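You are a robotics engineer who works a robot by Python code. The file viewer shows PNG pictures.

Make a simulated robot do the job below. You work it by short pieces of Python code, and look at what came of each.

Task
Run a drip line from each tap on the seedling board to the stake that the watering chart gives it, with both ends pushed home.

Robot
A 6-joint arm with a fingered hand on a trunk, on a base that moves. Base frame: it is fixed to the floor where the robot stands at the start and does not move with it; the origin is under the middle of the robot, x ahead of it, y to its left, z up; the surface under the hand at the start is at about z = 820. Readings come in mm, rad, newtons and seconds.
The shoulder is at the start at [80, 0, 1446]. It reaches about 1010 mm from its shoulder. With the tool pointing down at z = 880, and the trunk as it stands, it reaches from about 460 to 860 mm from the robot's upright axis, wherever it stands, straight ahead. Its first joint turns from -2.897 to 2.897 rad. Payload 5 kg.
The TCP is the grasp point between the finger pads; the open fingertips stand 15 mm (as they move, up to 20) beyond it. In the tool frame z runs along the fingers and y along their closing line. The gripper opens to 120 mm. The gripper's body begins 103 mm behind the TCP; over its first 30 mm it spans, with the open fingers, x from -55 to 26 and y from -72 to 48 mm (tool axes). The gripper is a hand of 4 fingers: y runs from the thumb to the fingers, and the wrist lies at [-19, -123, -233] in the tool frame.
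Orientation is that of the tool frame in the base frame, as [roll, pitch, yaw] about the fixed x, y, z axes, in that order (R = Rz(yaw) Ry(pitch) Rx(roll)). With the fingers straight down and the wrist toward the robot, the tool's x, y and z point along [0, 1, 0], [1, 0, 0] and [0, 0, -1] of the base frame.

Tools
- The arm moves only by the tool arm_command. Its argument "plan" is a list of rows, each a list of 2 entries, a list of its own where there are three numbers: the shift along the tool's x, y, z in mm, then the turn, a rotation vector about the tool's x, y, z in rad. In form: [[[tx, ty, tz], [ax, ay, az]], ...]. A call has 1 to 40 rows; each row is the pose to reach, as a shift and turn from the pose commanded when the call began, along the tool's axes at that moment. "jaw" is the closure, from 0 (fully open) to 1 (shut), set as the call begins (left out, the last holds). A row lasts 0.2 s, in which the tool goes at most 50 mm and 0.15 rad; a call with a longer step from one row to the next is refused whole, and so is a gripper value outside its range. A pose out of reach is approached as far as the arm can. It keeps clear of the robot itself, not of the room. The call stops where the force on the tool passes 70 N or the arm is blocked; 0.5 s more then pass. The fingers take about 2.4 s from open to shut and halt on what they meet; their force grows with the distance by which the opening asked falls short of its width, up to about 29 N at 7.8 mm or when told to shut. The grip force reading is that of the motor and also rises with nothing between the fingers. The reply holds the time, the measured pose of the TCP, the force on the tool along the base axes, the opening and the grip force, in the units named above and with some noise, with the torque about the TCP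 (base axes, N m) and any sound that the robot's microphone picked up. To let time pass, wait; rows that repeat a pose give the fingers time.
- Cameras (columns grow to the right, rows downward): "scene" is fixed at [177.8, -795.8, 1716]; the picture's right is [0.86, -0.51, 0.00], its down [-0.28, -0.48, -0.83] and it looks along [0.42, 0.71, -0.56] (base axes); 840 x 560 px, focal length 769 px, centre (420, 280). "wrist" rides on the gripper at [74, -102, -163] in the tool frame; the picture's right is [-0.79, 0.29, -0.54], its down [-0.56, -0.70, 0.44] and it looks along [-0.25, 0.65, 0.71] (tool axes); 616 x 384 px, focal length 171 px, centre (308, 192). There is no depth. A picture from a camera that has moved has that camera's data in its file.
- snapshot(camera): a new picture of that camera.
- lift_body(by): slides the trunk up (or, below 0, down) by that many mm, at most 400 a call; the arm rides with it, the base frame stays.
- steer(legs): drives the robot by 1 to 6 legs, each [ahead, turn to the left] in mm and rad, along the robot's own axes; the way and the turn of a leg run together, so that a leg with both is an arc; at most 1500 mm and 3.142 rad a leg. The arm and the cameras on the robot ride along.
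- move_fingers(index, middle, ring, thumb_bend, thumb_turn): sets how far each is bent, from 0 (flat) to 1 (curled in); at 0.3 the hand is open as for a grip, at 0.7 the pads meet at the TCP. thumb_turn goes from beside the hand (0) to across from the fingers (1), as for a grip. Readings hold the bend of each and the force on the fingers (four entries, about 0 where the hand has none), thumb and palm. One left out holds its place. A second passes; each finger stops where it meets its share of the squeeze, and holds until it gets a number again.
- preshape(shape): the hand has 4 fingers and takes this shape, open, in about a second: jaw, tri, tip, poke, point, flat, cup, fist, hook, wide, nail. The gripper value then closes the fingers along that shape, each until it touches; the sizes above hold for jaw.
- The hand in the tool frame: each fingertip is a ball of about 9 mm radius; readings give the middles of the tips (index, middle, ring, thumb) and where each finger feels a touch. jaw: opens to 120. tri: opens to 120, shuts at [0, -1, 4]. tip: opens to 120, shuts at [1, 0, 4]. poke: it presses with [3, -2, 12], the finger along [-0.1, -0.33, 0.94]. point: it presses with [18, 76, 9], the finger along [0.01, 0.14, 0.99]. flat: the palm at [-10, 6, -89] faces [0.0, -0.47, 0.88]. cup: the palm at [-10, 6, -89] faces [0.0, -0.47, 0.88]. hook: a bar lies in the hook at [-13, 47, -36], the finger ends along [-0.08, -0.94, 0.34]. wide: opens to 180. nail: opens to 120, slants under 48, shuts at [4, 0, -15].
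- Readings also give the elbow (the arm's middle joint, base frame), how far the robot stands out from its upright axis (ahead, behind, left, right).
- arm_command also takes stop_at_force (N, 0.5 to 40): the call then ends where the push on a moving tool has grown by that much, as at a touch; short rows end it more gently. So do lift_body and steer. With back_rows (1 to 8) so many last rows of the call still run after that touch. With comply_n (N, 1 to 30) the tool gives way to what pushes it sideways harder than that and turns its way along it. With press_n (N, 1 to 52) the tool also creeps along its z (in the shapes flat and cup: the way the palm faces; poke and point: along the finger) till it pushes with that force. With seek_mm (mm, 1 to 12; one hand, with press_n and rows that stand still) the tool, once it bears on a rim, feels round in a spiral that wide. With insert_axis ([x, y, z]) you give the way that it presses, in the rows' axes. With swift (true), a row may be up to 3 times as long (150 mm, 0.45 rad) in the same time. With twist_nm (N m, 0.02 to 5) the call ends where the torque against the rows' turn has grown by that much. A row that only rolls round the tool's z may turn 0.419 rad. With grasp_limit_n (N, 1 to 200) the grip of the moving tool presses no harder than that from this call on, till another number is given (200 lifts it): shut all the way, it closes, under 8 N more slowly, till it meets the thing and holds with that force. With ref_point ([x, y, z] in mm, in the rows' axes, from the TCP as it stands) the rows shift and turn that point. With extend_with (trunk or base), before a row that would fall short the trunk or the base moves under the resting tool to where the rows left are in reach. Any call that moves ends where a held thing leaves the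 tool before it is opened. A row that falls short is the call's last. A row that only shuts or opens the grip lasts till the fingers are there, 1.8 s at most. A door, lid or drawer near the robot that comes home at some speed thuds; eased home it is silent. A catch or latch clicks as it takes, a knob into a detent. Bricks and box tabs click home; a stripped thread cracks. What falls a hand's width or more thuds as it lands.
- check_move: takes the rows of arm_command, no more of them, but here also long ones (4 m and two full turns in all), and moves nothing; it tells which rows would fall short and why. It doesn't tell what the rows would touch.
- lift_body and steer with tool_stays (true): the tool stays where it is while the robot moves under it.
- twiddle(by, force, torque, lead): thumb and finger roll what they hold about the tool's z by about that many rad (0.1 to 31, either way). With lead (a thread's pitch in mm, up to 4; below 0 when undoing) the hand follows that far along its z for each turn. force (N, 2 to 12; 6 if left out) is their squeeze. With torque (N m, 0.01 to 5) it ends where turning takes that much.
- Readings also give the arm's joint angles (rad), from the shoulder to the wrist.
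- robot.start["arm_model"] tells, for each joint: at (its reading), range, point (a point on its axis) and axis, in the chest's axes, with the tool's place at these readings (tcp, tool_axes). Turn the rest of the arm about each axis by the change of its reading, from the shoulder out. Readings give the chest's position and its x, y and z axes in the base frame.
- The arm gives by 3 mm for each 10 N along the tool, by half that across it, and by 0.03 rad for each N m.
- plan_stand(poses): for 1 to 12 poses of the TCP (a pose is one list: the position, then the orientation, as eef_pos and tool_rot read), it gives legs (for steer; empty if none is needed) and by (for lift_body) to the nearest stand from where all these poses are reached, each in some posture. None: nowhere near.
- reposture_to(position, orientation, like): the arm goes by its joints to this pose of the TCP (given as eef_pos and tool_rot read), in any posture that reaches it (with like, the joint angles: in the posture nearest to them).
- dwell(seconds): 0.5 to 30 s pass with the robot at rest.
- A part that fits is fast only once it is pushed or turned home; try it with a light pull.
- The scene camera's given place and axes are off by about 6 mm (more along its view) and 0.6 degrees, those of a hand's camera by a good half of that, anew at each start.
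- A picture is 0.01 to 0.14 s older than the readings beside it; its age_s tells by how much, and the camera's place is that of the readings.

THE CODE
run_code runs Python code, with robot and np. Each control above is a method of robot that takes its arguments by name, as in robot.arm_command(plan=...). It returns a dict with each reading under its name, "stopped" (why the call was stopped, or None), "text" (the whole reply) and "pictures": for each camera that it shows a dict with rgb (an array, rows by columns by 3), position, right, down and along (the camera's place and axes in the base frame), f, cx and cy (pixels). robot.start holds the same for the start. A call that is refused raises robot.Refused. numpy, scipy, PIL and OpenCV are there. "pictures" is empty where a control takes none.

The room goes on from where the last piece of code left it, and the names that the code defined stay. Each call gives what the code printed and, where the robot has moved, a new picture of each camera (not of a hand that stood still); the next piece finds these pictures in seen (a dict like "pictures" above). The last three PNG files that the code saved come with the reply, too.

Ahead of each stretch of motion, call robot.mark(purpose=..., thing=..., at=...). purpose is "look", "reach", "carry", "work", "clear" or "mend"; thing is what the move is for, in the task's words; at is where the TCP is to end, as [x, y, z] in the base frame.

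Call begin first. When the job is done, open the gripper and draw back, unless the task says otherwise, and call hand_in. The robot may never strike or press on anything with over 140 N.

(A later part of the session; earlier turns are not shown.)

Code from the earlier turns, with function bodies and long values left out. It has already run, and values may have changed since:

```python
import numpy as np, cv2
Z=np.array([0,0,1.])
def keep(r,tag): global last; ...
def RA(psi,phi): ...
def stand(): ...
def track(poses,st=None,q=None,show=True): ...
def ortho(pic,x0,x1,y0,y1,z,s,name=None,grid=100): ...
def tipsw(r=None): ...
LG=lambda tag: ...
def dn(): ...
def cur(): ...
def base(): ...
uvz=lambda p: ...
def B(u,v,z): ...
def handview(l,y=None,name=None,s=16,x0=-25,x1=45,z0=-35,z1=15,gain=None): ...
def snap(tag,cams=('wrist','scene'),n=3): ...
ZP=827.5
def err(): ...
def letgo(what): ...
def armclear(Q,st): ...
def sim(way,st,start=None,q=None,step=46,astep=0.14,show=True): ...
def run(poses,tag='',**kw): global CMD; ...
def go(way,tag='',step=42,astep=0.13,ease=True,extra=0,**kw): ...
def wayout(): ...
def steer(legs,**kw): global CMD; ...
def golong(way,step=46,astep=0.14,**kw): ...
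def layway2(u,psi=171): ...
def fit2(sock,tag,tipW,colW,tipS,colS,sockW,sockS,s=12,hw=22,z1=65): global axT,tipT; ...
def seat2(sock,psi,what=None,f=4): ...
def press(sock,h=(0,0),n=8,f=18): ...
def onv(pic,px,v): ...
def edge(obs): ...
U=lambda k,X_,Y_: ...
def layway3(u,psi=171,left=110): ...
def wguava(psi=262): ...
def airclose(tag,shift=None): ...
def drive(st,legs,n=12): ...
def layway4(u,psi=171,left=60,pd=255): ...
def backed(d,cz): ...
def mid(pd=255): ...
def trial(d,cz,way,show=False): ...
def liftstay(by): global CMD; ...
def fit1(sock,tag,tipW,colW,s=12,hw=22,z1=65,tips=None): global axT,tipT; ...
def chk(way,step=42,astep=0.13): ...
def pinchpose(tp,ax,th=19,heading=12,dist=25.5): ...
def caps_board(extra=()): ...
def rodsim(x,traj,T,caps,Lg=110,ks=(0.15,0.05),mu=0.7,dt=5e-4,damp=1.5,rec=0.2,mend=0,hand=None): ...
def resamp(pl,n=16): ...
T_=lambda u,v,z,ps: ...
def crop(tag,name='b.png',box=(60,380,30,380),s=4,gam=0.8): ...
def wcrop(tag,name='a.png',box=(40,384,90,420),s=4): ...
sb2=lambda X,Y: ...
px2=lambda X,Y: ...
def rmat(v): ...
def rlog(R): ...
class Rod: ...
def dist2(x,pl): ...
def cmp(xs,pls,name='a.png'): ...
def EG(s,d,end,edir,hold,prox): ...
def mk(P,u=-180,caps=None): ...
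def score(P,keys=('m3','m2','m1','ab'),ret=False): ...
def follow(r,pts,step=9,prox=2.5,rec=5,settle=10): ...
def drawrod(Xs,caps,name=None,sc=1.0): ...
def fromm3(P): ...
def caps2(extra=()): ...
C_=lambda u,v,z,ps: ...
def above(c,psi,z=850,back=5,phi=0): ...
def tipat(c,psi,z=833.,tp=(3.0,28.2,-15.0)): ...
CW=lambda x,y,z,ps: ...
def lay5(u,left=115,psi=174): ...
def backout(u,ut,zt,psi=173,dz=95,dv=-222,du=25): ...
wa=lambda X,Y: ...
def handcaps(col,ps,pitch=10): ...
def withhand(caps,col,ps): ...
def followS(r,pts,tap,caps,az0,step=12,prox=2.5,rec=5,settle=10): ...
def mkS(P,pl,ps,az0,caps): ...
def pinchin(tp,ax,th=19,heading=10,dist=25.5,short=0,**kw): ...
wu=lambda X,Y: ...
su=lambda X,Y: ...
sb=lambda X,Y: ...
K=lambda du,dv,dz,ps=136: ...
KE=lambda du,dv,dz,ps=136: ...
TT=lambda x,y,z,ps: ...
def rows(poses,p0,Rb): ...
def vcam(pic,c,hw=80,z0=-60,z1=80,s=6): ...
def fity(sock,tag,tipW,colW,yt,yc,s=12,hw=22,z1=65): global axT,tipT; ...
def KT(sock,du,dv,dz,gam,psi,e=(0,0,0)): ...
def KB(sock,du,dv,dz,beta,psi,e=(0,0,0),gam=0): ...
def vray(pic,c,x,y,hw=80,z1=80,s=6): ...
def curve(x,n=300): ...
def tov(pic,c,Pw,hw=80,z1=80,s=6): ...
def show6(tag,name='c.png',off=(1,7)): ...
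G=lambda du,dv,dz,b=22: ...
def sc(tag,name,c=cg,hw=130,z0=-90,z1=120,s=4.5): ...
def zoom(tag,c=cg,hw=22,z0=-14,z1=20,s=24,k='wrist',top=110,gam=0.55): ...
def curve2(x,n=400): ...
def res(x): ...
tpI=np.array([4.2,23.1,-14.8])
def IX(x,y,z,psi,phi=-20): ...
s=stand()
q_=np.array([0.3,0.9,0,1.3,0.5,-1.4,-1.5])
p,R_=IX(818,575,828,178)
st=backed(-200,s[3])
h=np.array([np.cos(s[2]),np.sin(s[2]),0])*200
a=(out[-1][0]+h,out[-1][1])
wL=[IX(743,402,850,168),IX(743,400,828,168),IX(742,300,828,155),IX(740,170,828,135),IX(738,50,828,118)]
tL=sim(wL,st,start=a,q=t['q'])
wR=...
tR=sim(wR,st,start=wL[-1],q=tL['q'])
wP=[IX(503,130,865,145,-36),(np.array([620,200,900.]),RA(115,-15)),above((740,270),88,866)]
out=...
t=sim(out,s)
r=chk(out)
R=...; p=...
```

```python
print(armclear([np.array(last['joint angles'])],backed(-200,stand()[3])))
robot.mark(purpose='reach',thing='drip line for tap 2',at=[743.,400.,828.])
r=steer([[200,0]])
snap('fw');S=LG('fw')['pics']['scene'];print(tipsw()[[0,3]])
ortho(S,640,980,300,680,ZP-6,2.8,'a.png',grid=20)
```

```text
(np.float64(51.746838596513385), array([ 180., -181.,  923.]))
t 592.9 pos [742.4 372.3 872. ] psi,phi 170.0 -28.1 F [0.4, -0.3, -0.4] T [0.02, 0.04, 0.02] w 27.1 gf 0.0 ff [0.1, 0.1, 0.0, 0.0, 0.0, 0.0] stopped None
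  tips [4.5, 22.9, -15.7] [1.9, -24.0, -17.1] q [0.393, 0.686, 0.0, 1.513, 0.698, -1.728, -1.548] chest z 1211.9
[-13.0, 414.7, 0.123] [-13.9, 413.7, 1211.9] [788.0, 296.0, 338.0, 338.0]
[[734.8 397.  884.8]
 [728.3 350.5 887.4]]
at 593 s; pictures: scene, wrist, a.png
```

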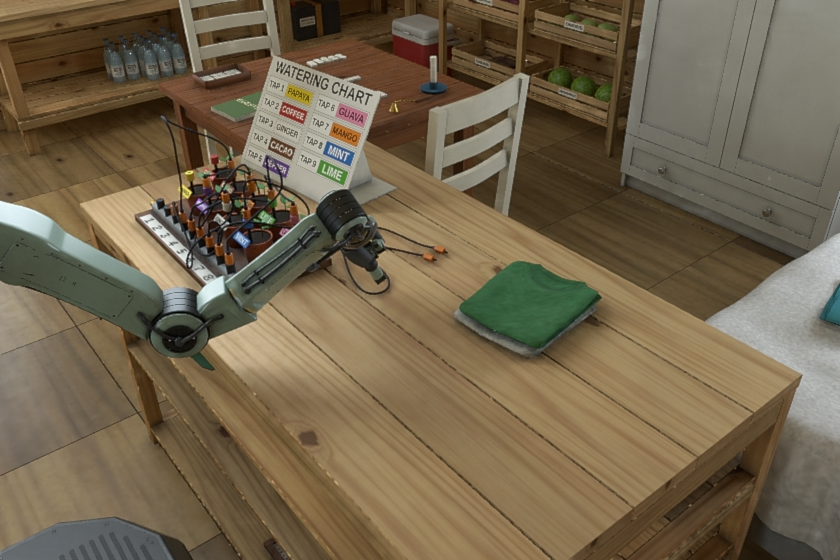

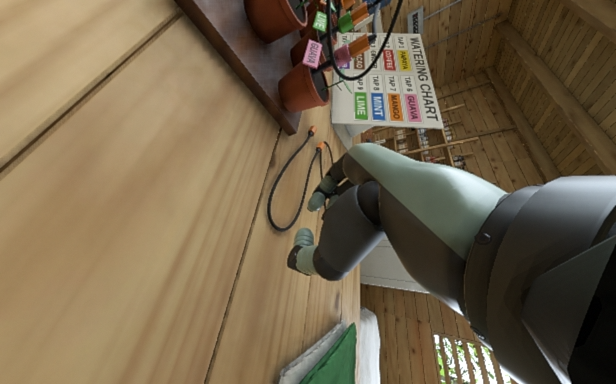

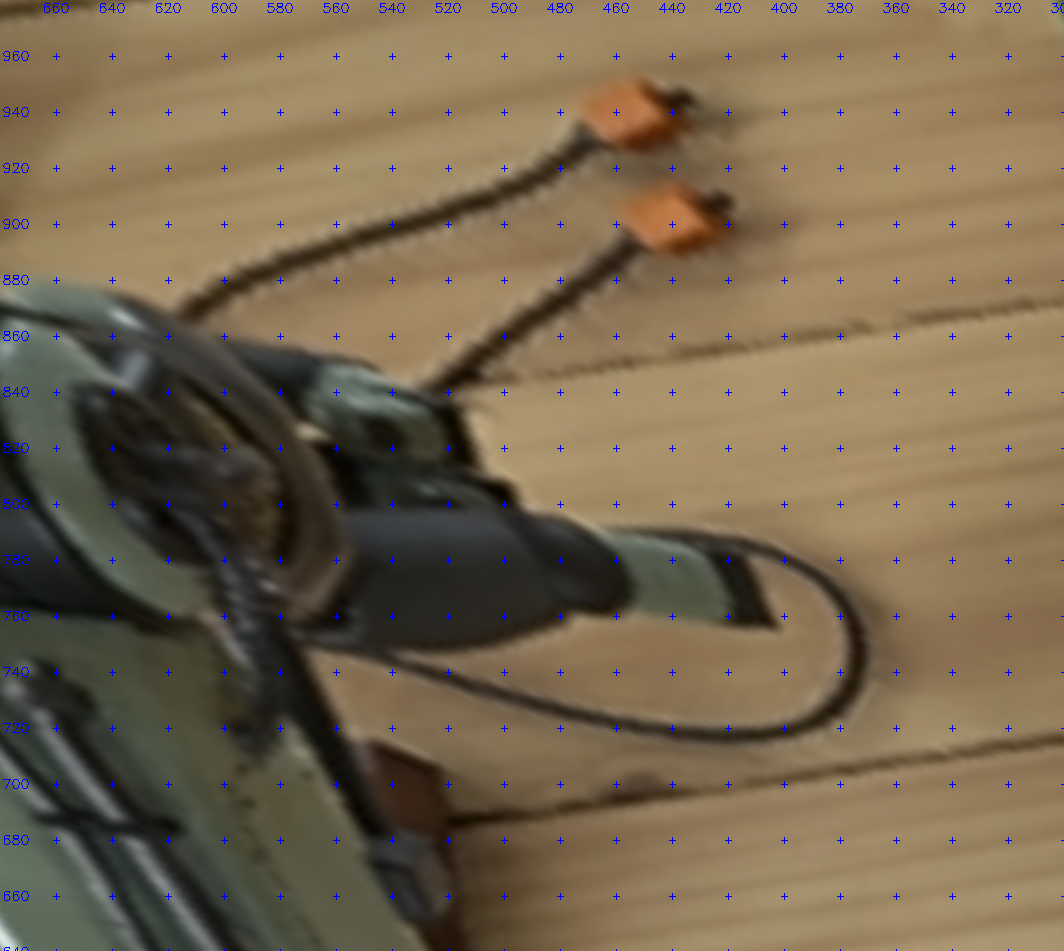

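```python
tpI=np.array([4.4,23.0,-15.2])
way=[IX(748,401,850,169,-22),IX(749,400,838,168,-20)]
go(way,step=22)
p0,R=base();e=err()
run([(p0-Z*d,R) for d in(4,8,12,16)],stop_at_force=2)
print(tipsw()[[0,3]])
snap('dL0',cams=('wrist',));ortho(LG('dL0')['pics']['wrist'],690,810,330,470,ZP-6,7,'a.png',grid=20)
```

```text
rows 4 margin 0.29 maxjump 0.08 elbow z 924 wrist z 1051 end q [0.38, 0.73, 0.0, 1.3, 0.66, -1.68, -1.53]
t 594.0 pos [753.2 374.5 828.2] psi,phi 168.3 -19.9 F [-0.3, 0.1, 0.1] T [0.0, -0.04, 0.02] w 27.1 gf 0.0 ff [0.0, 0.1, 0.0, 0.0, 0.0, 0.0] stopped None
  tips [4.5, 22.9, -15.7] [1.9, -24.0, -17.1] q [0.375, 0.738, 0.0, 1.295, 0.667, -1.688, -1.534] chest z 1213.1
  | joints allow a turn about the tool's z of: [3.491, -1.571]
  err [-0.1 -1.1  3. ] [-0.   0.1 -0.3]
rows 4 margin 0.34 maxjump 0.02 elbow z 932 wrist z 1035 end q [0.37, 0.72, 0.0, 1.27, 0.66, -1.65, -1.56]
t 595.4 pos [754.  374.7 818. ] psi,phi 168.3 -20.1 F [0.6, -0.4, -0.1] T [0.02, 0.02, -0.01] w 27.1 gf 0.0 ff [1.0, 0.0, 0.0, 0.0, 0.1, 0.1] stopped stopped in row 4: the force on the tool changed by as much as was asked; the commanded pose now lies on the row's line, as far along as the tool got
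  tips [4.5, 22.9, -15.7] [1.9, -24.0, -17.1] q [0.375, 0.728, 0.0, 1.285, 0.665, -1.669, -1.55] chest z 1213.1
  | touch: [[7.9, 17.7, -4.7], -, -, -]
  | joints allow a turn about the tool's z of: [3.665, -1.571]
  | stopped in row 4: the force on the tool changed by as much as was asked; the commanded pose now lies on the row's line, as far along as the tool got
[[749.2 399.1 831.2]
 [741.6 352.8 833.4]]
at 595 s; pictures: scene, wrist, a.png
```

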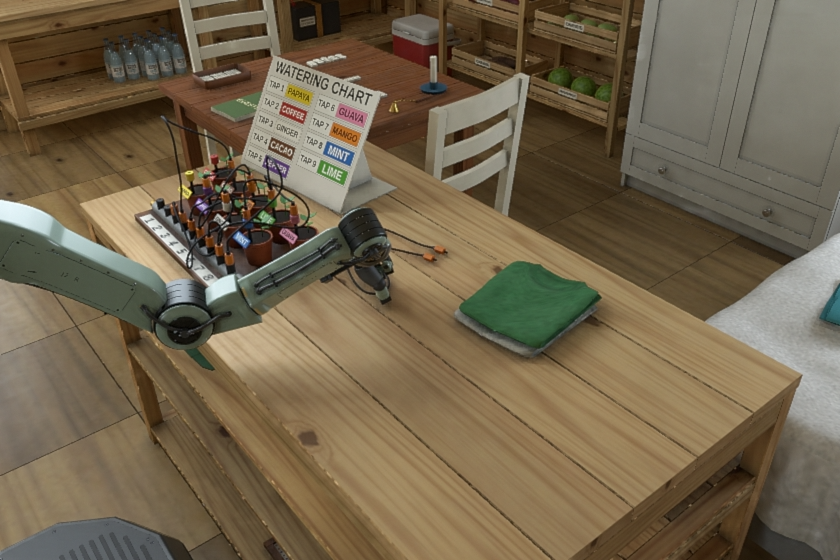

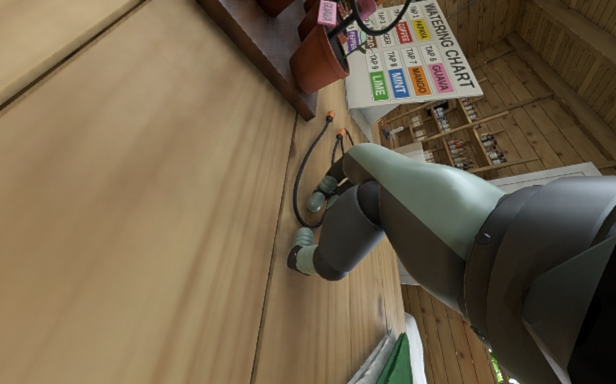

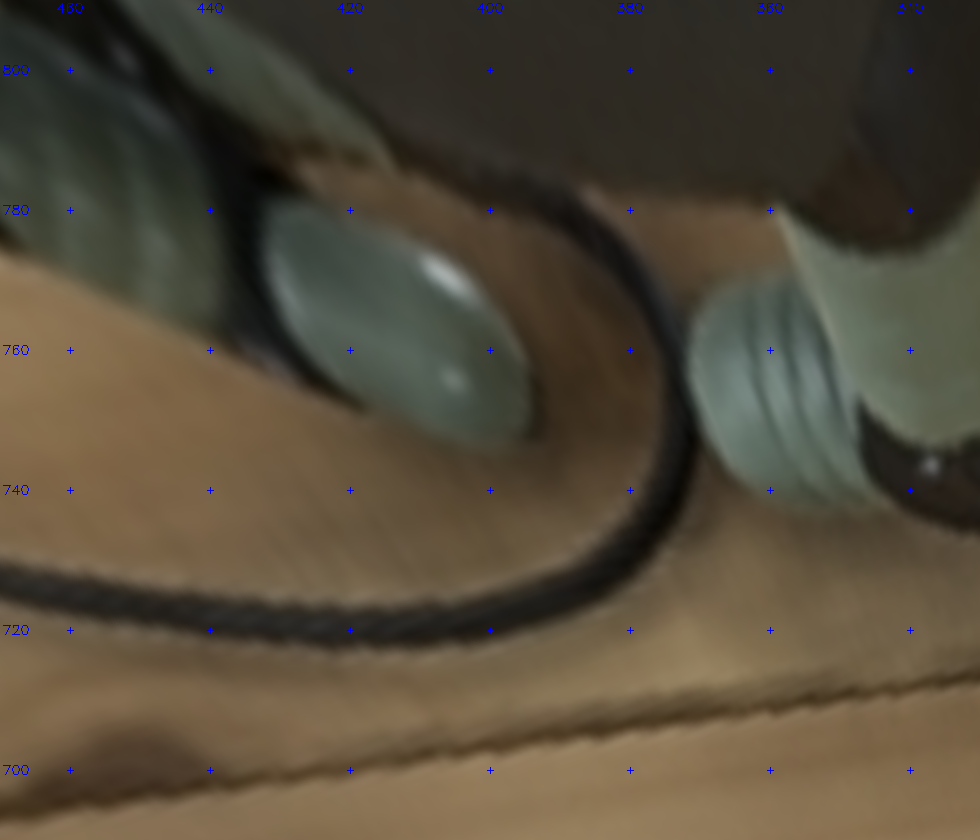

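```python
zI=830.7
wL=[IX(747,370,zI,167),IX(744,290,zI,155),IX(741,170,zI,136),IX(738,50,zI,120)]
t=sim(wL,stand(),step=26);chk(wL,26)
robot.mark(purpose='work',thing='drip line for tap 2: draw it clear of the pots',at=[float(v) for v in wL[-1][0]])
go(wL,step=26,press_n=1.5,insert_axis=dn())
print(tipsw()[[0,3]])
snap('dL1');ortho(LG('dL1')['pics']['scene'],640,980,0,680,ZP-4,1.7,'a.png',grid=50)
```

```text
rows 15 margin 0.33 maxjump 0.05 elbow z 932 wrist z 1044 end q [0.78, 0.82, 0.0, 1.09, 0.48, -1.37, -1.26]
   clearance 59 [ 185. -170.  936.]
every row is in reach
fingertips at the last pose, as now bent (base frame): [[736.0, 49.0, 829.0], [713.0, 36.0, 872.0], [718.0, 19.0, 889.0], [696.0, 25.0, 831.0]]
rows 15 margin 0.33 maxjump 0.05 elbow z 932 wrist z 1044 end q [0.78, 0.82, 0.0, 1.09, 0.48, -1.37, -1.26]
t 598.8 pos [720.7  29.3 817.1] psi,phi 119.7 -19.7 F [0.4, 0.8, 1.8] T [0.05, 0.0, 0.0] w 25.9 gf 0.1 ff [2.1, 0.0, 0.1, 0.1, 0.1, 0.0] stopped None
  tips [4.3, 21.1, -14.8] [1.9, -24.0, -17.1] q [0.782, 0.82, 0.0, 1.103, 0.483, -1.375, -1.251] chest z 1213.1
  | touch: [[8.2, 16.5, -4.7], -, -, -]
  | joints allow a turn about the tool's z of: [2.793, -0.698]
[[734.5  47.6 829.8]
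 [696.   23.9 832.4]]
at 599 s; pictures: scene, wrist, a.png
```

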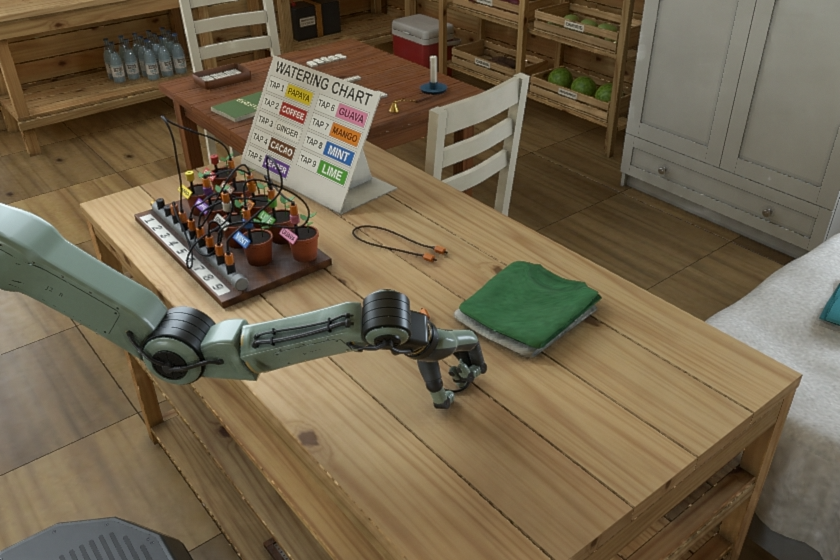

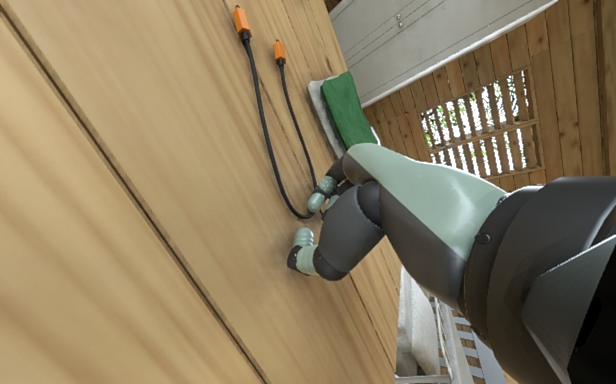

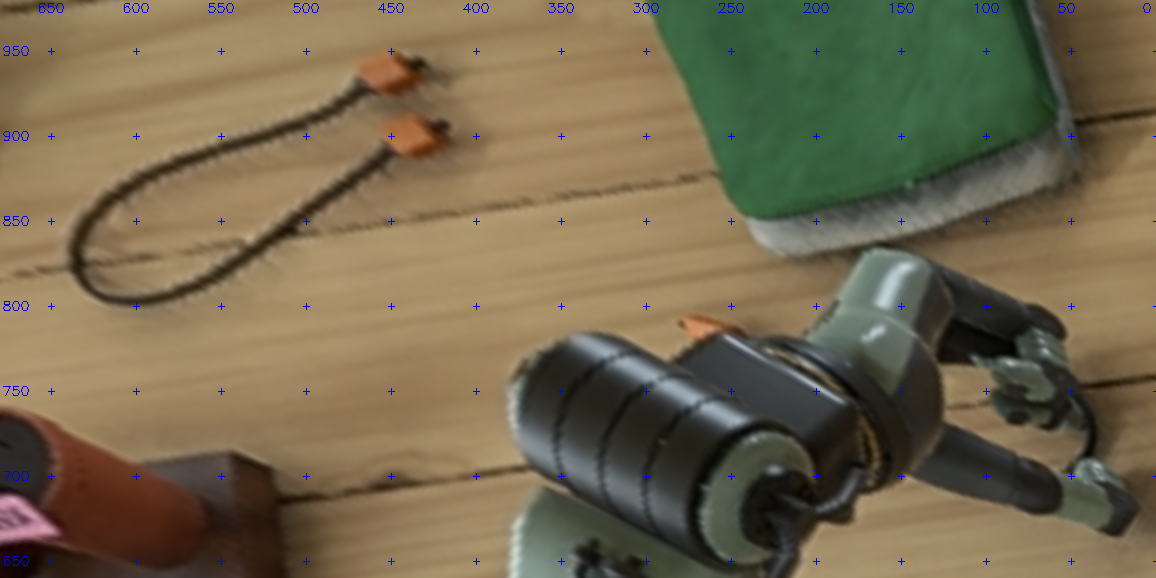

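```python
ortho(LG('dL1')['pics']['wrist'],660,830,10,330,ZP,3.6,'a.png',grid=20)
s=stand()
wA=[IX(740,62,836,120),IX(748,85,865,124),IX(780,300,895,152),IX(828,560,872,178),IX(832,590,840,180)]
t=sim(wA,s);chk(wA)
wR=[IX(810,575,zI,180),IX(765,530,zI,176),IX(695,430,zI,165),IX(595,275,zI,155,-28),IX(490,110,zI,148,-38)]
t2=sim(wR,s,start=wA[-1],q=t['q'],step=26)
for w in wR[:3]: print([np.round(uvz(w[0]+w[1]@qq)).tolist() for qq in([74,-102,-163],[7,55,-40],[10,50,-100],[-19,-123,-233])])
```

```text
rows 14 margin 0.36 maxjump 0.15 elbow z 962 wrist z 1053 end q [0.09, 1.06, 0.0, 0.64, 0.65, -1.38, -1.68]
   clearance 36 [ 112.  -25. 1049.]
every row is in reach
fingertips at the last pose, as now bent (base frame): [[831.0, 589.0, 838.0], [832.0, 563.0, 882.0], [849.0, 559.0, 899.0], [833.0, 543.0, 841.0]]
rows 25 margin 0.20 maxjump 0.17 elbow z 837 wrist z 1017 end q [1.11, 0.31, 0.0, 1.93, 0.88, -1.8, -1.81]
   clearance 21 [ 127.   -6. 1010.]
[[126.0, 182.0, 946.0], [-15.0, 308.0, 853.0], [-13.0, 284.0, 908.0], [155.0, 242.0, 1043.0]]
[[155.0, 124.0, 946.0], [23.0, 260.0, 853.0], [23.0, 236.0, 908.0], [188.0, 182.0, 1043.0]]
[[215.0, 25.0, 946.0], [112.0, 183.0, 853.0], [107.0, 159.0, 908.0], [260.0, 75.0, 1043.0]]
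at 599 s; pictures: scene, wrist, a.png
```

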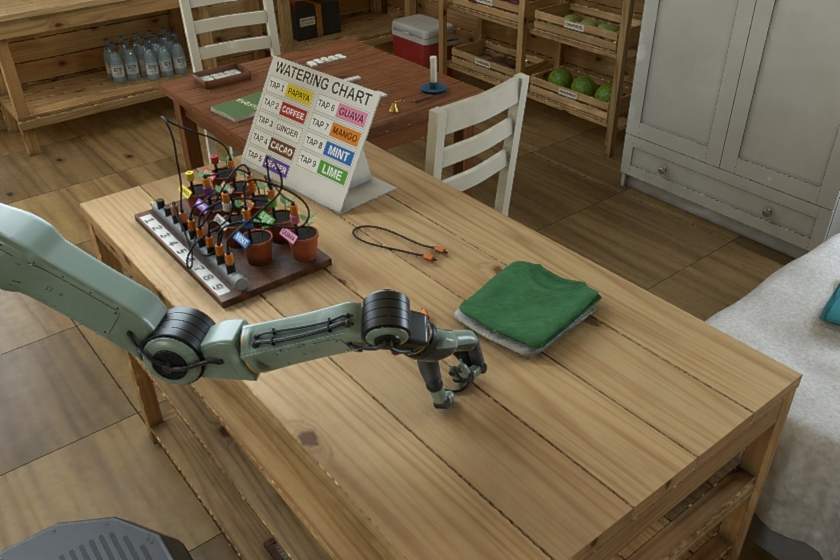

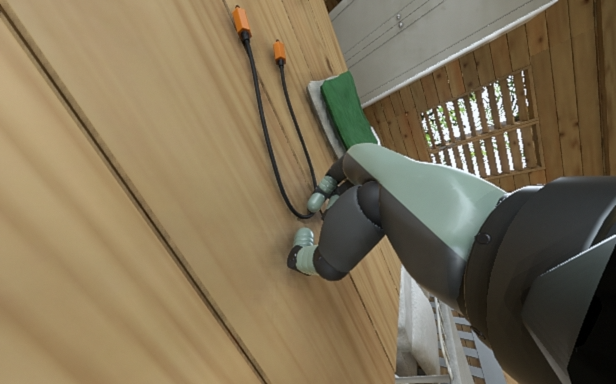

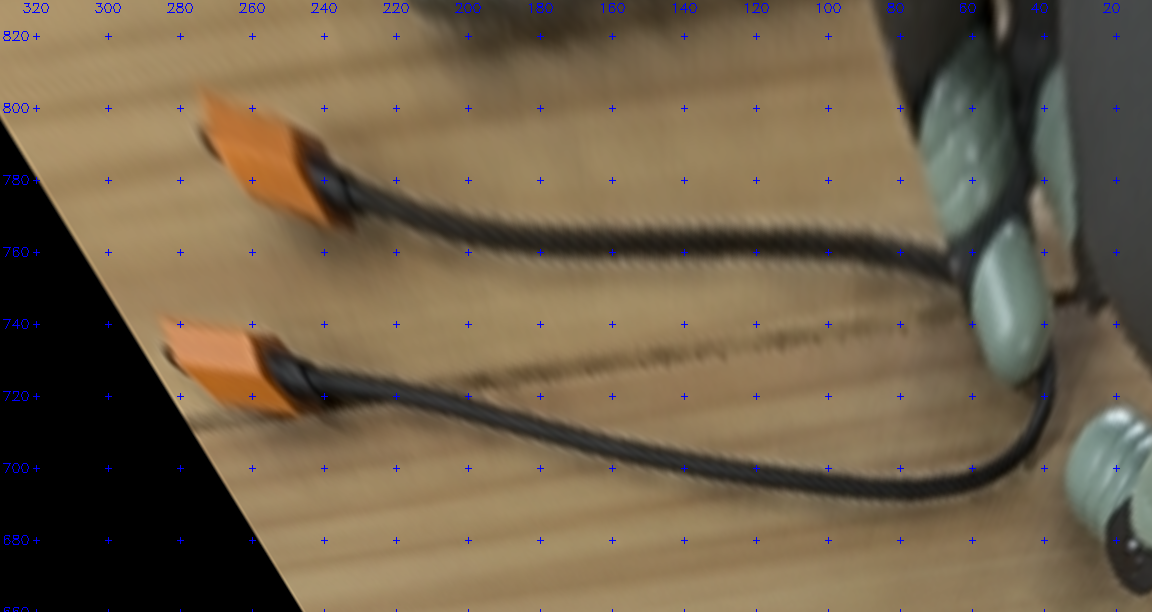

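```python
wA[0]=IX(736,54,839,120)
robot.mark(purpose='reach',thing='drip line for tap 1',at=[float(v) for v in IX(832,590,zI,180)[0]])
go(wA,step=44)
p0,R=base()
run([(p0-Z*d,R) for d in(4,8,12,16,19)],stop_at_force=2)
print(tipsw()[[0,3]])
snap('dR0',cams=('wrist',));ortho(LG('dR0')['pics']['wrist'],770,910,500,660,ZP-6,6,'a.png',grid=20)
```

```text
rows 15 margin 0.36 maxjump 0.14 elbow z 964 wrist z 1053 end q [0.09, 1.06, 0.0, 0.64, 0.65, -1.38, -1.68]
t 602.3 pos [840.3 568.1 825.8] psi,phi 180.2 -19.7 F [-0.3, -0.3, 1.0] T [0.01, -0.01, 0.01] w 26.9 gf 0.0 ff [0.0, 0.0, 0.1, 0.1, 0.1, 0.0] stopped None
  tips [4.6, 23.2, -14.5] [1.9, -24.0, -17.1] q [0.093, 1.068, 0.0, 0.621, 0.649, -1.377, -1.686] chest z 1213.1
  | joints allow a turn about the tool's z of: [3.142, 0.0]
  err [-1.   1.1 -1.4] [ 0.1  0.3 -0.2]
rows 5 margin 0.54 maxjump 0.01 elbow z 1048 wrist z 1034 end q [0.09, 1.06, 0.0, 0.58, 0.66, -1.33, -1.72]
t 603.4 pos [840.3 569.  819.8] psi,phi 180.2 -19.7 F [1.2, 0.9, 1.1] T [0.02, 0.04, 0.03] w 26.4 gf 0.0 ff [0.0, 0.1, 0.0, 0.0, 0.0, 0.0] stopped stopped in row 3: the force on the tool changed by as much as was asked; the commanded pose now lies on the row's line, as far along as the tool got
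  tips [4.6, 23.2, -14.5] [3.0, -23.5, -16.5] q [0.094, 1.07, 0.0, 0.604, 0.651, -1.361, -1.696] chest z 1213.1
  | joints allow a turn about the tool's z of: [2.967, 0.0]
  | stopped in row 3: the force on the tool changed by as much as was asked; the commanded pose now lies on the row's line, as far along as the tool got
[[831.  592.2 831.8]
 [832.  545.5 834.4]]
at 603 s; pictures: scene, wrist, a.png
```

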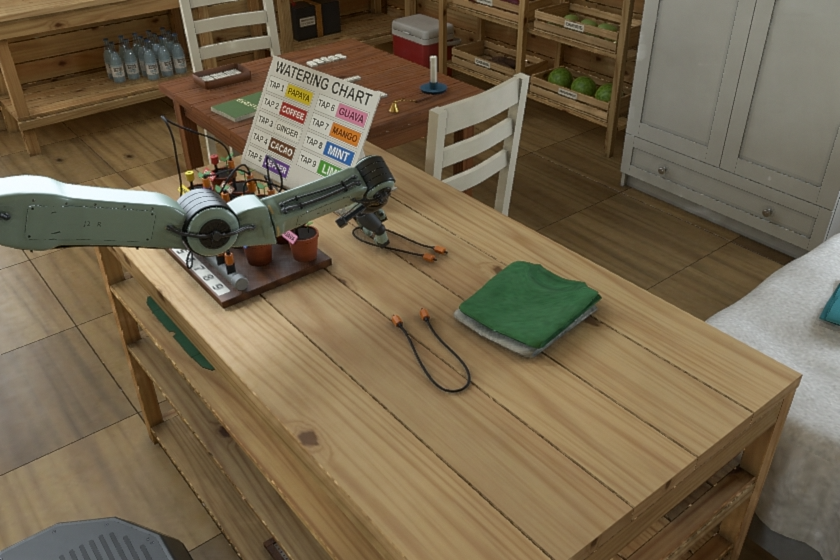

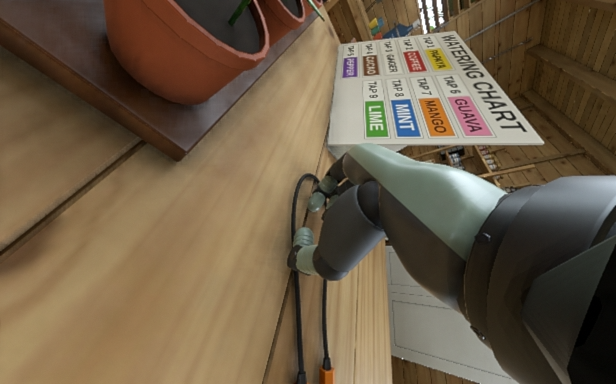

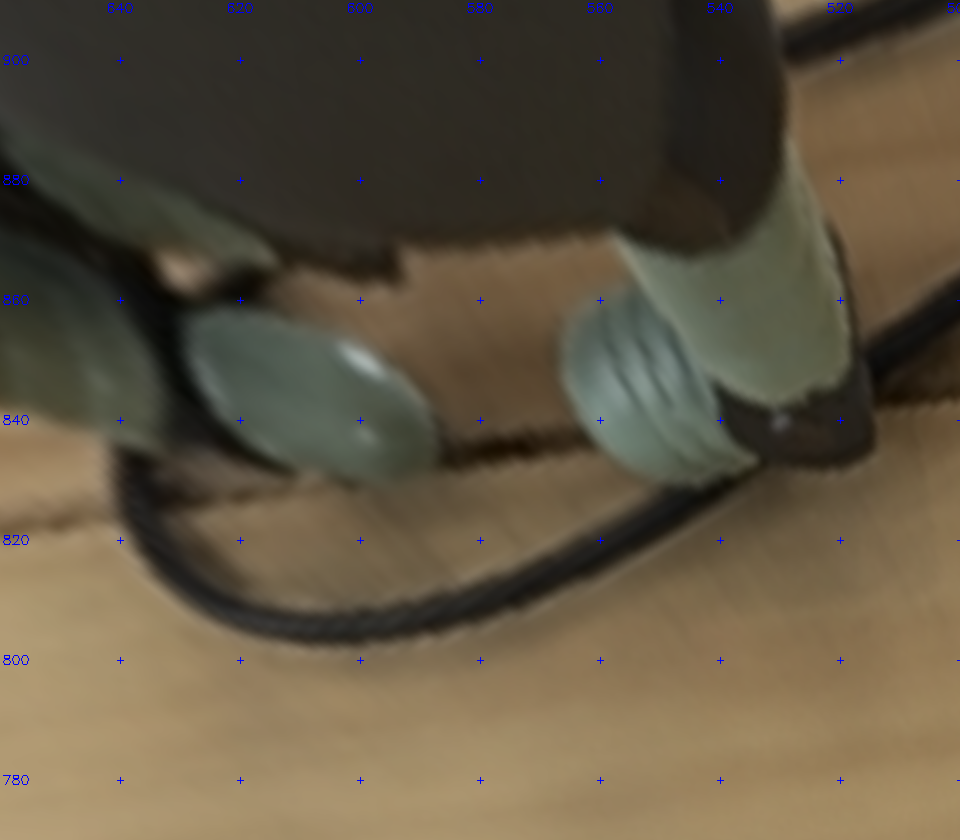

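```python
zI=830.6
wR=[IX(812,586,zI,180),IX(768,535,zI,177),IX(682,432,zI,165),IX(582,278,zI,155,-26),IX(490,110,zI,148,-34)]
t=sim(wR,stand(),step=26);r=chk(wR,26)
robot.mark(purpose='work',thing='drip line for tap 1: draw it clear of the pots',at=[float(v) for v in wR[-1][0]])
if t['margin']>0.05 and 'every row' in r['text']:
    go(wR,step=26,press_n=1.5,insert_axis=dn())
    print(tipsw()[[0,3]])
    snap('dR1');ortho(LG('dR1')['pics']['scene'],440,980,0,680,ZP-4,1.7,'a.png',grid=50);ortho(LG('dR1')['pics']['wrist'],440,820,60,420,ZP,2.8,'b.png',grid=20)
```

```text
rows 25 margin 0.15 maxjump 0.19 elbow z 840 wrist z 1024 end q [1.09, 0.34, 0.0, 1.9, 0.86, -1.85, -1.76]
   clearance 14 [ 122.  -11. 1005.]
every row is in reach
fingertips at the last pose, as now bent (base frame): [[489.0, 109.0, 831.0], [465.0, 92.0, 874.0], [473.0, 82.0, 895.0], [464.0, 71.0, 833.0]]
rows 25 margin 0.15 maxjump 0.19 elbow z 840 wrist z 1024 end q [1.09, 0.34, 0.0, 1.9, 0.86, -1.85, -1.76]
Traceback (most recent call last):
  File "code318", line 6, in <module>
    go(wR,step=26,press_n=1.5,insert_axis=dn())
    ~~^^^^^^^^^^^^^^^^^^^^^^^^^^^^^^^^^^^^^^^^^
  File "code102", line 26, in go
    return run(poses,tag,**kw)
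  File "code102", line 19, in run
    assert t and t['margin']>0.0 and armclear(t['Q'],stand())[0]>15,'path not ok'
           ^^^^^^^^^^^^^^^^^^^^^^^^^^^^^^^^^^^^^^^^^^^^^^^^^^^^^^^^
AssertionError: path not ok
at 603 s; pictures: scene, wrist
```

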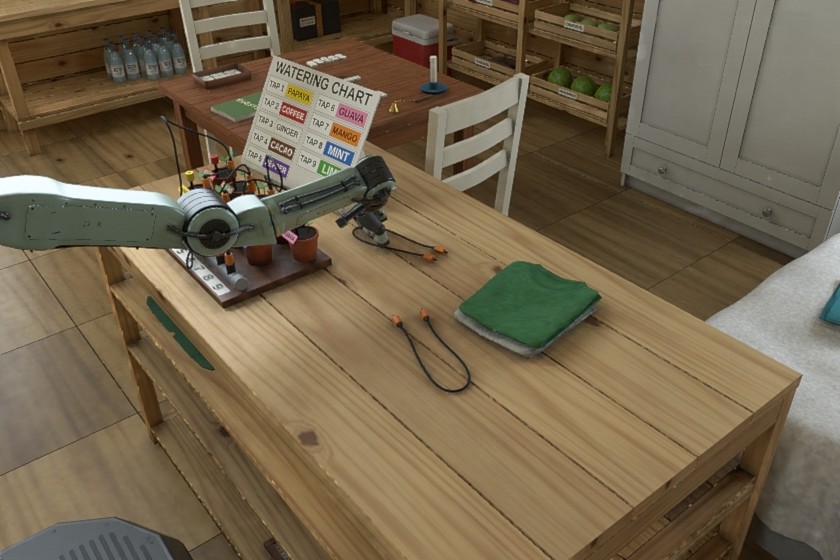

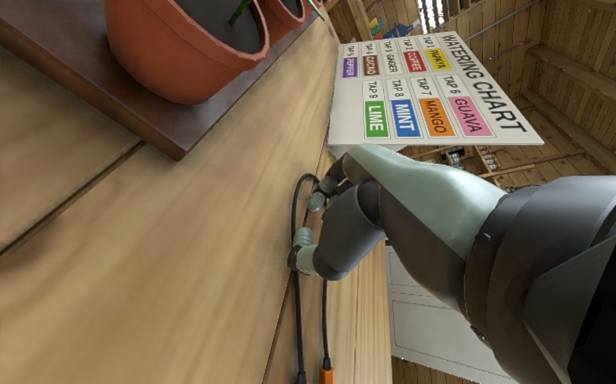

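```python
wR=[IX(812,580,zI,181,-18),IX(768,527,zI,179,-16),IX(682,428,zI,168,-17),IX(582,276,zI,156,-26),IX(490,110,zI,148,-34)]
t=sim(wR,stand(),step=26);r=chk(wR,26)
if t['margin']>0.05 and 'every row' in r['text']:
    go(wR,step=26,press_n=1.5,insert_axis=dn())
    print(tipsw()[[0,3]])
    snap('dR1');ortho(LG('dR1')['pics']['scene'],440,980,0,680,ZP-4,1.7,'a.png',grid=50);ortho(LG('dR1')['pics']['wrist'],440,820,60,420,ZP,2.8,'b.png',grid=20)
```

```text
rows 25 margin 0.15 maxjump 0.14 elbow z 840 wrist z 1024 end q [1.09, 0.34, 0.0, 1.9, 0.86, -1.85, -1.76]
   clearance 26 [ 122.  -45. 1017.]
every row is in reach
fingertips at the last pose, as now bent (base frame): [[489.0, 109.0, 831.0], [465.0, 92.0, 874.0], [473.0, 82.0, 895.0], [464.0, 71.0, 833.0]]
rows 25 margin 0.15 maxjump 0.14 elbow z 840 wrist z 1024 end q [1.09, 0.34, 0.0, 1.9, 0.86, -1.85, -1.76]
t 608.9 pos [486.3  84.7 820.9] psi,phi 148.0 -34.0 F [0.4, 1.3, 3.7] T [0.06, -0.03, -0.02] w 26.7 gf 0.0 ff [0.0, 0.1, 0.0, 0.0, 0.1, 0.0] stopped None
  tips [4.6, 23.2, -14.5] [2.5, -24.0, -16.6] q [1.098, 0.344, 0.0, 1.906, 0.869, -1.861, -1.756] chest z 1213.2
  | joints allow a turn about the tool's z of: [3.491, -0.175]
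[[488.5 110.7 830.4]
 [464.   70.4 833.3]]
at 609 s; pictures: scene, wrist, a.png, b.png
```

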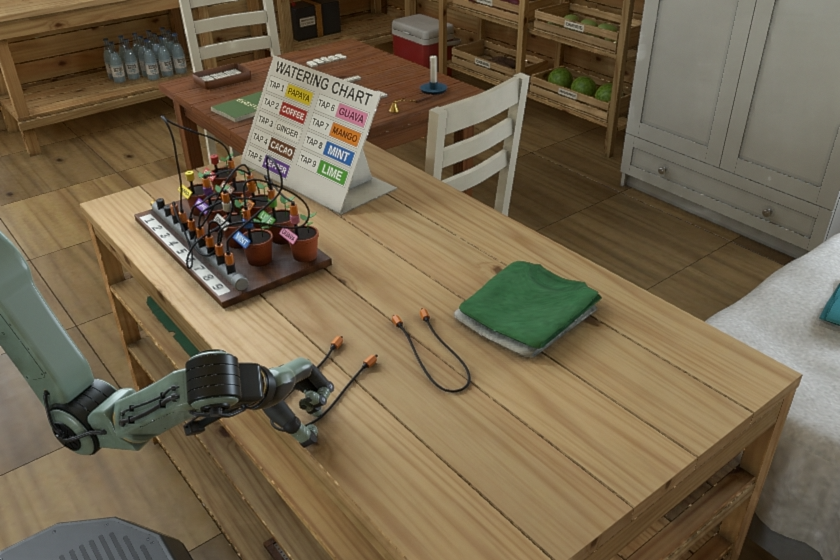

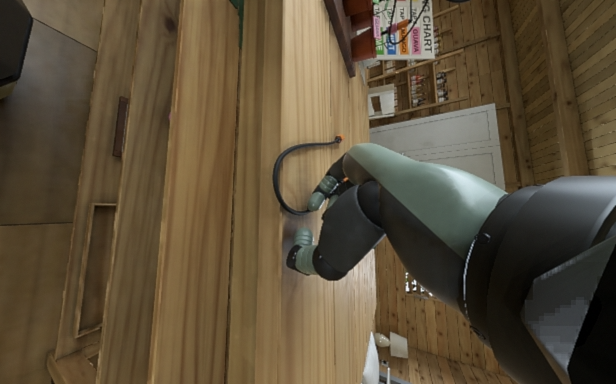

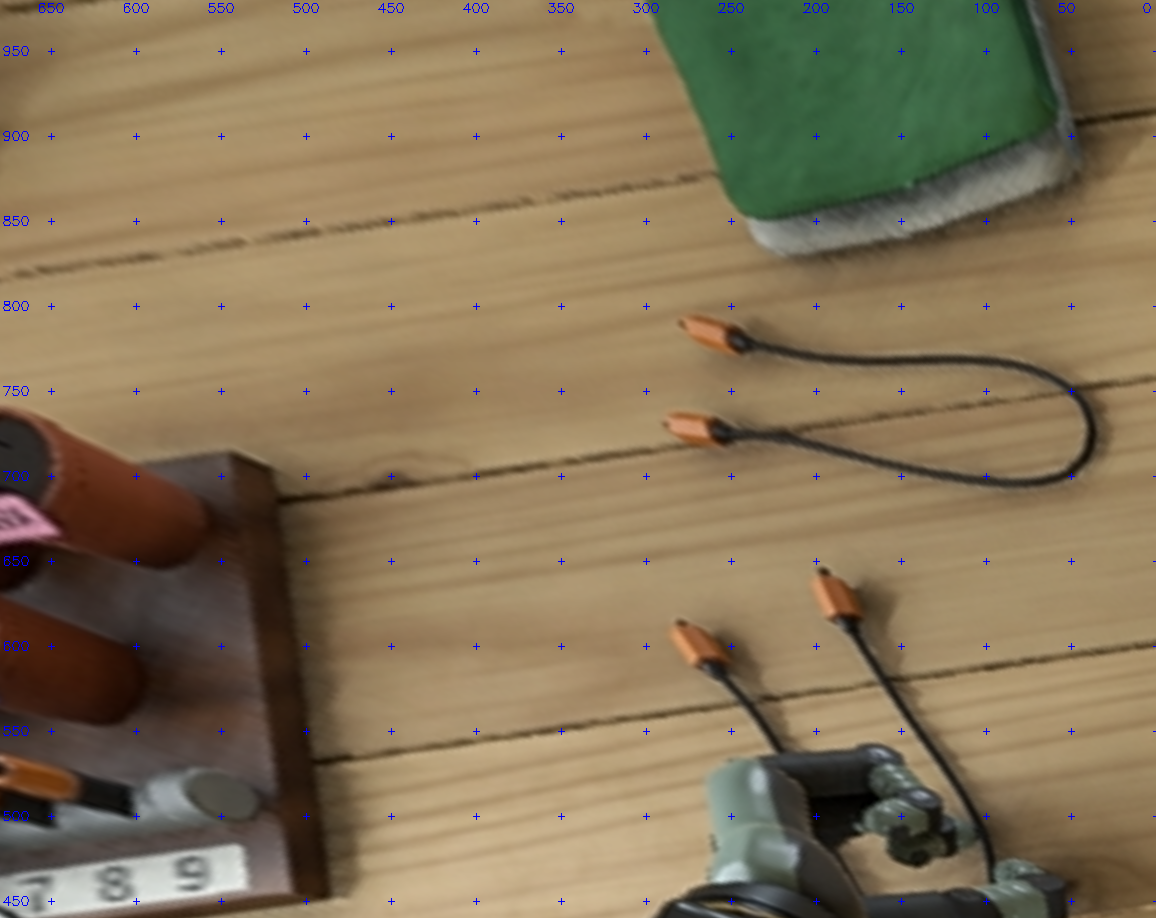

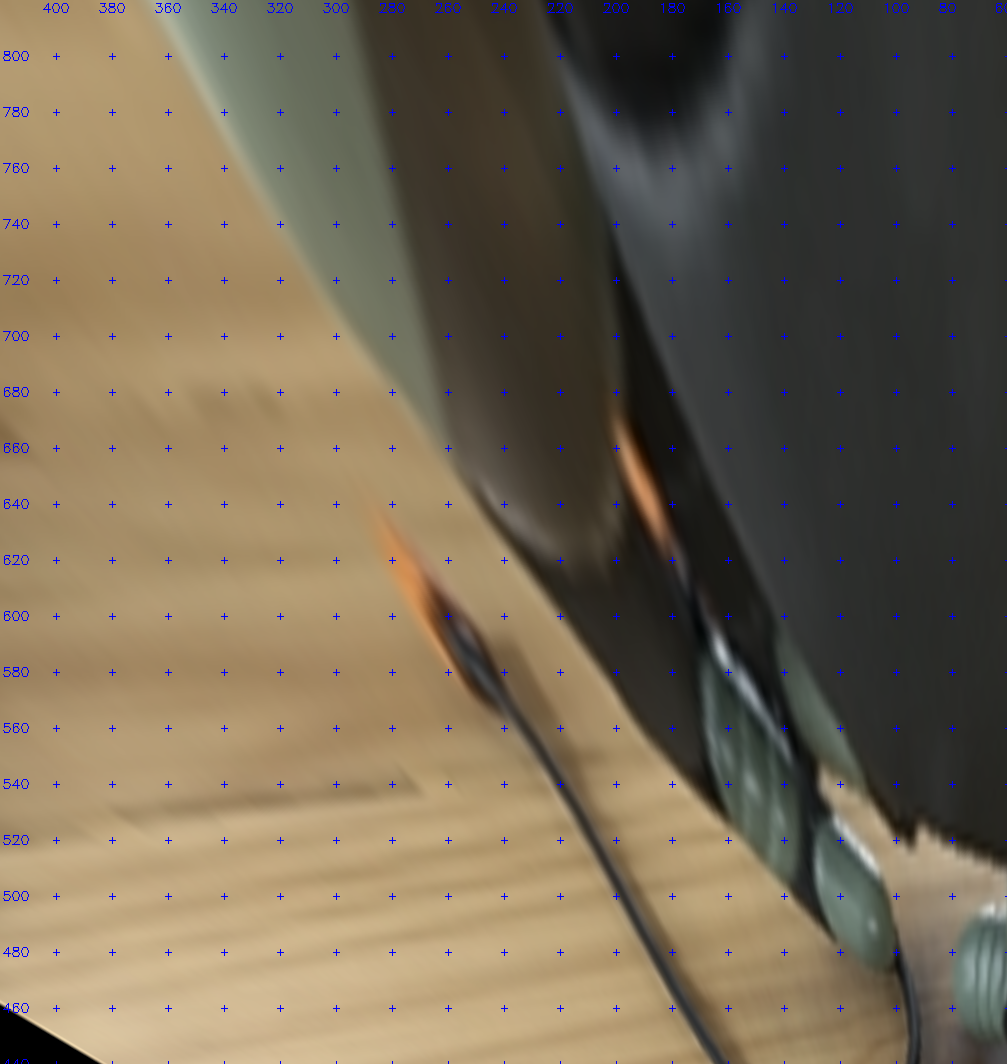

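```python
cB=(727.5,264.5)
wP=[IX(490,114,842,148,-35),IX(530,150,872,138,-33),(np.array([640,225,880.]),RA(108,-16)),above(cB,82,852)]
t=sim(wP,stand());r=chk(wP)
robot.mark(purpose='reach',thing='drip line for tap 2',at=[float(v) for v in above(cB,82,815)[0]])
if t['margin']>0.05 and 'every row' in r['text']:
    go(wP,step=40)
    snap('a2',cams=('wrist',));ortho(LG('a2')['pics']['wrist'],680,800,210,310,ZP,9,'a.png',grid=10)
```

```text
rows 11 margin 0.15 maxjump 0.20 elbow z 843 wrist z 1043 end q [0.43, 0.64, 0.0, 1.59, 0.1, -1.59, -0.13]
   clearance 50 [ 182. -202.  906.]
every row is in reach
fingertips at the last pose, as now bent (base frame): [[753.0, 256.0, 866.0], [724.0, 245.0, 908.0], [717.0, 224.0, 918.0], [706.0, 261.0, 869.0]]
rows 12 margin 0.14 maxjump 0.18 elbow z 843 wrist z 1041 end q [0.43, 0.64, 0.0, 1.59, 0.1, -1.59, -0.13]
t 611.6 pos [730.  255.9 852.6] psi,phi 81.6 -0.2 F [0.9, 0.4, 0.1] T [-0.05, 0.02, 0.0] w 27.3 gf 0.0 ff [0.1, 0.0, 0.0, 0.0, 0.1, 0.0] stopped None
  tips [3.9, 22.2, -14.3] [2.5, -24.0, -16.6] q [0.424, 0.642, 0.0, 1.585, 0.089, -1.59, -0.124] chest z 1213.1
  | joints allow a turn about the tool's z of: [1.745, -1.571]
  err [1.7 0.4 0.6] [ 0.2 -0.2  0.4]
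at 612 s; pictures: scene, wrist, a.png
```

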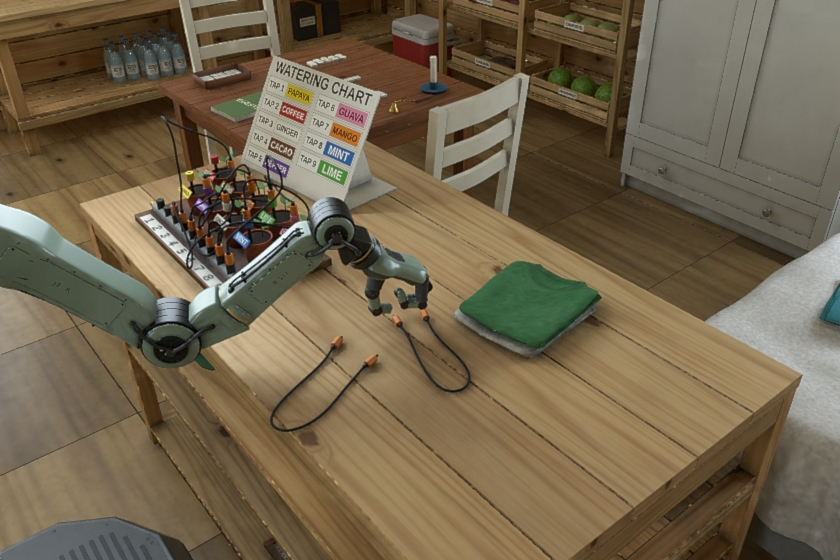

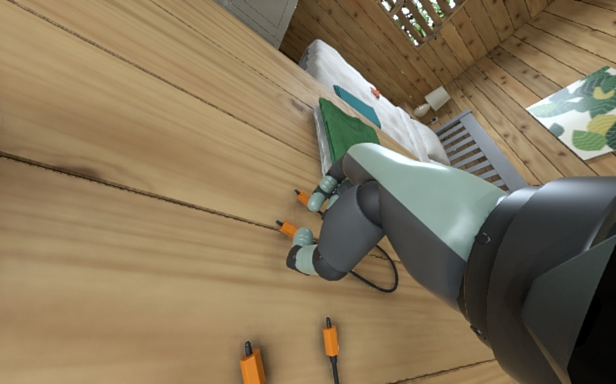

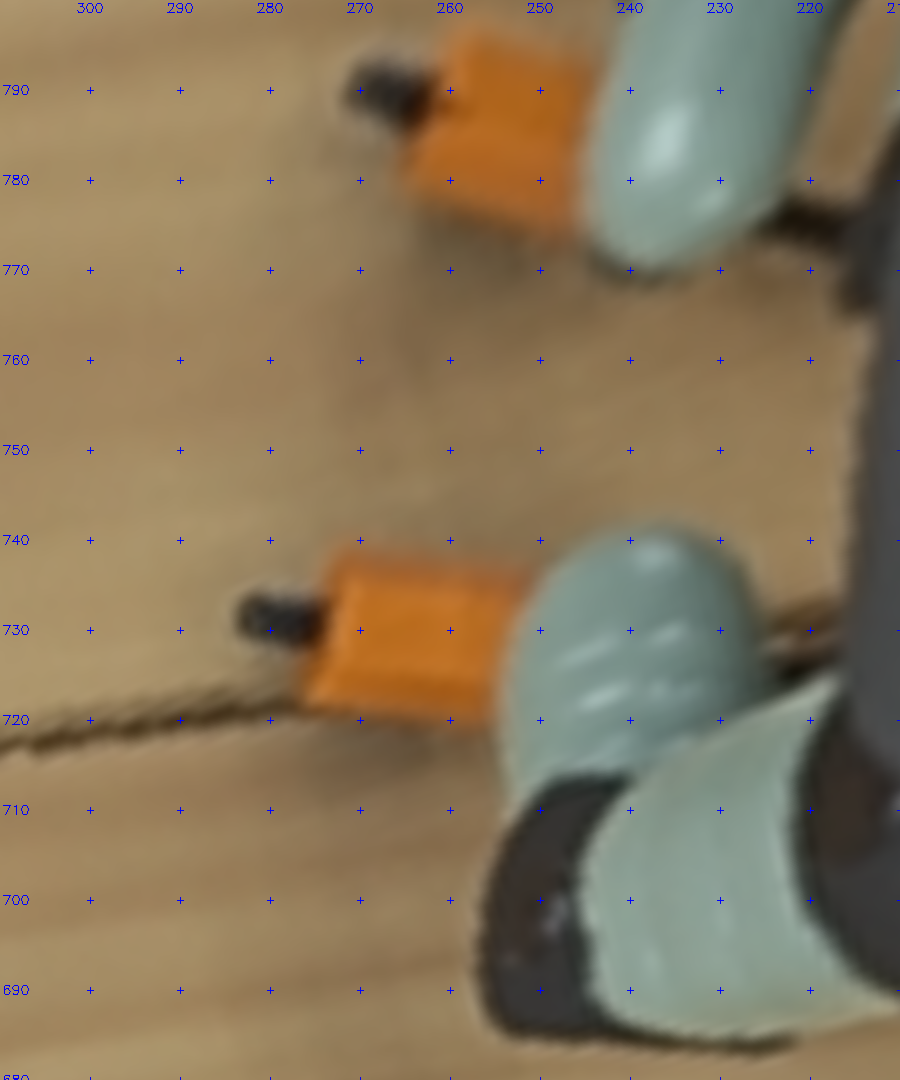

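```python
cP=(729.3,262.6);e=err()*[0.7,0.7,0]
p,R=above(cP,84,815.3);p=p-e;p0=base()[0]
run([(p*[1,1,0]*0.7+p0*[1,1,0]*0.3+Z*841,R)]+[(p+Z*d,R) for d in(16,10,5,1,-3,-6)],stop_at_force=3)
print(tipsw()[[0,3]])
snap('a2b',cams=('wrist',));handview(LG('a2b'),y=-2.2,name='a.png');ortho(LG('a2b')['pics']['wrist'],680,800,210,310,ZP,9,'b.png',grid=10)
```

```text
rows 7 margin 0.44 maxjump 0.04 elbow z 896 wrist z 1042 end q [0.44, 0.59, 0.0, 1.54, 0.13, -1.49, -0.18]
t 614.1 pos [731.4 252.6 814.2] psi,phi 83.5 -0.2 F [0.3, -0.6, 1.7] T [0.0, -0.04, 0.01] w 26.5 gf 0.1 ff [1.7, 0.1, 0.0, 0.0, 0.1, 0.0] stopped stopped in row 7: the force on the tool changed by as much as was asked; the commanded pose now lies on the row's line, as far along as the tool got
  tips [3.9, 22.2, -14.3] [2.5, -24.0, -16.6] q [0.436, 0.6, 0.0, 1.536, 0.117, -1.496, -0.169] chest z 1213.1
  | touch: [[9.5, 16.0, -4.8], -, -, -]
  | joints allow a turn about the tool's z of: [2.094, -1.396]
  | stopped in row 7: the force on the tool changed by as much as was asked; the commanded pose now lies on the row's line, as far along as the tool got
[[753.9 254.  828.6]
 [707.8 257.8 830.7]]
hand view y -2.2 x=X/16+-25 z=Y/16+-35
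at 614 s; pictures: scene, wrist, a.png, b.png
```

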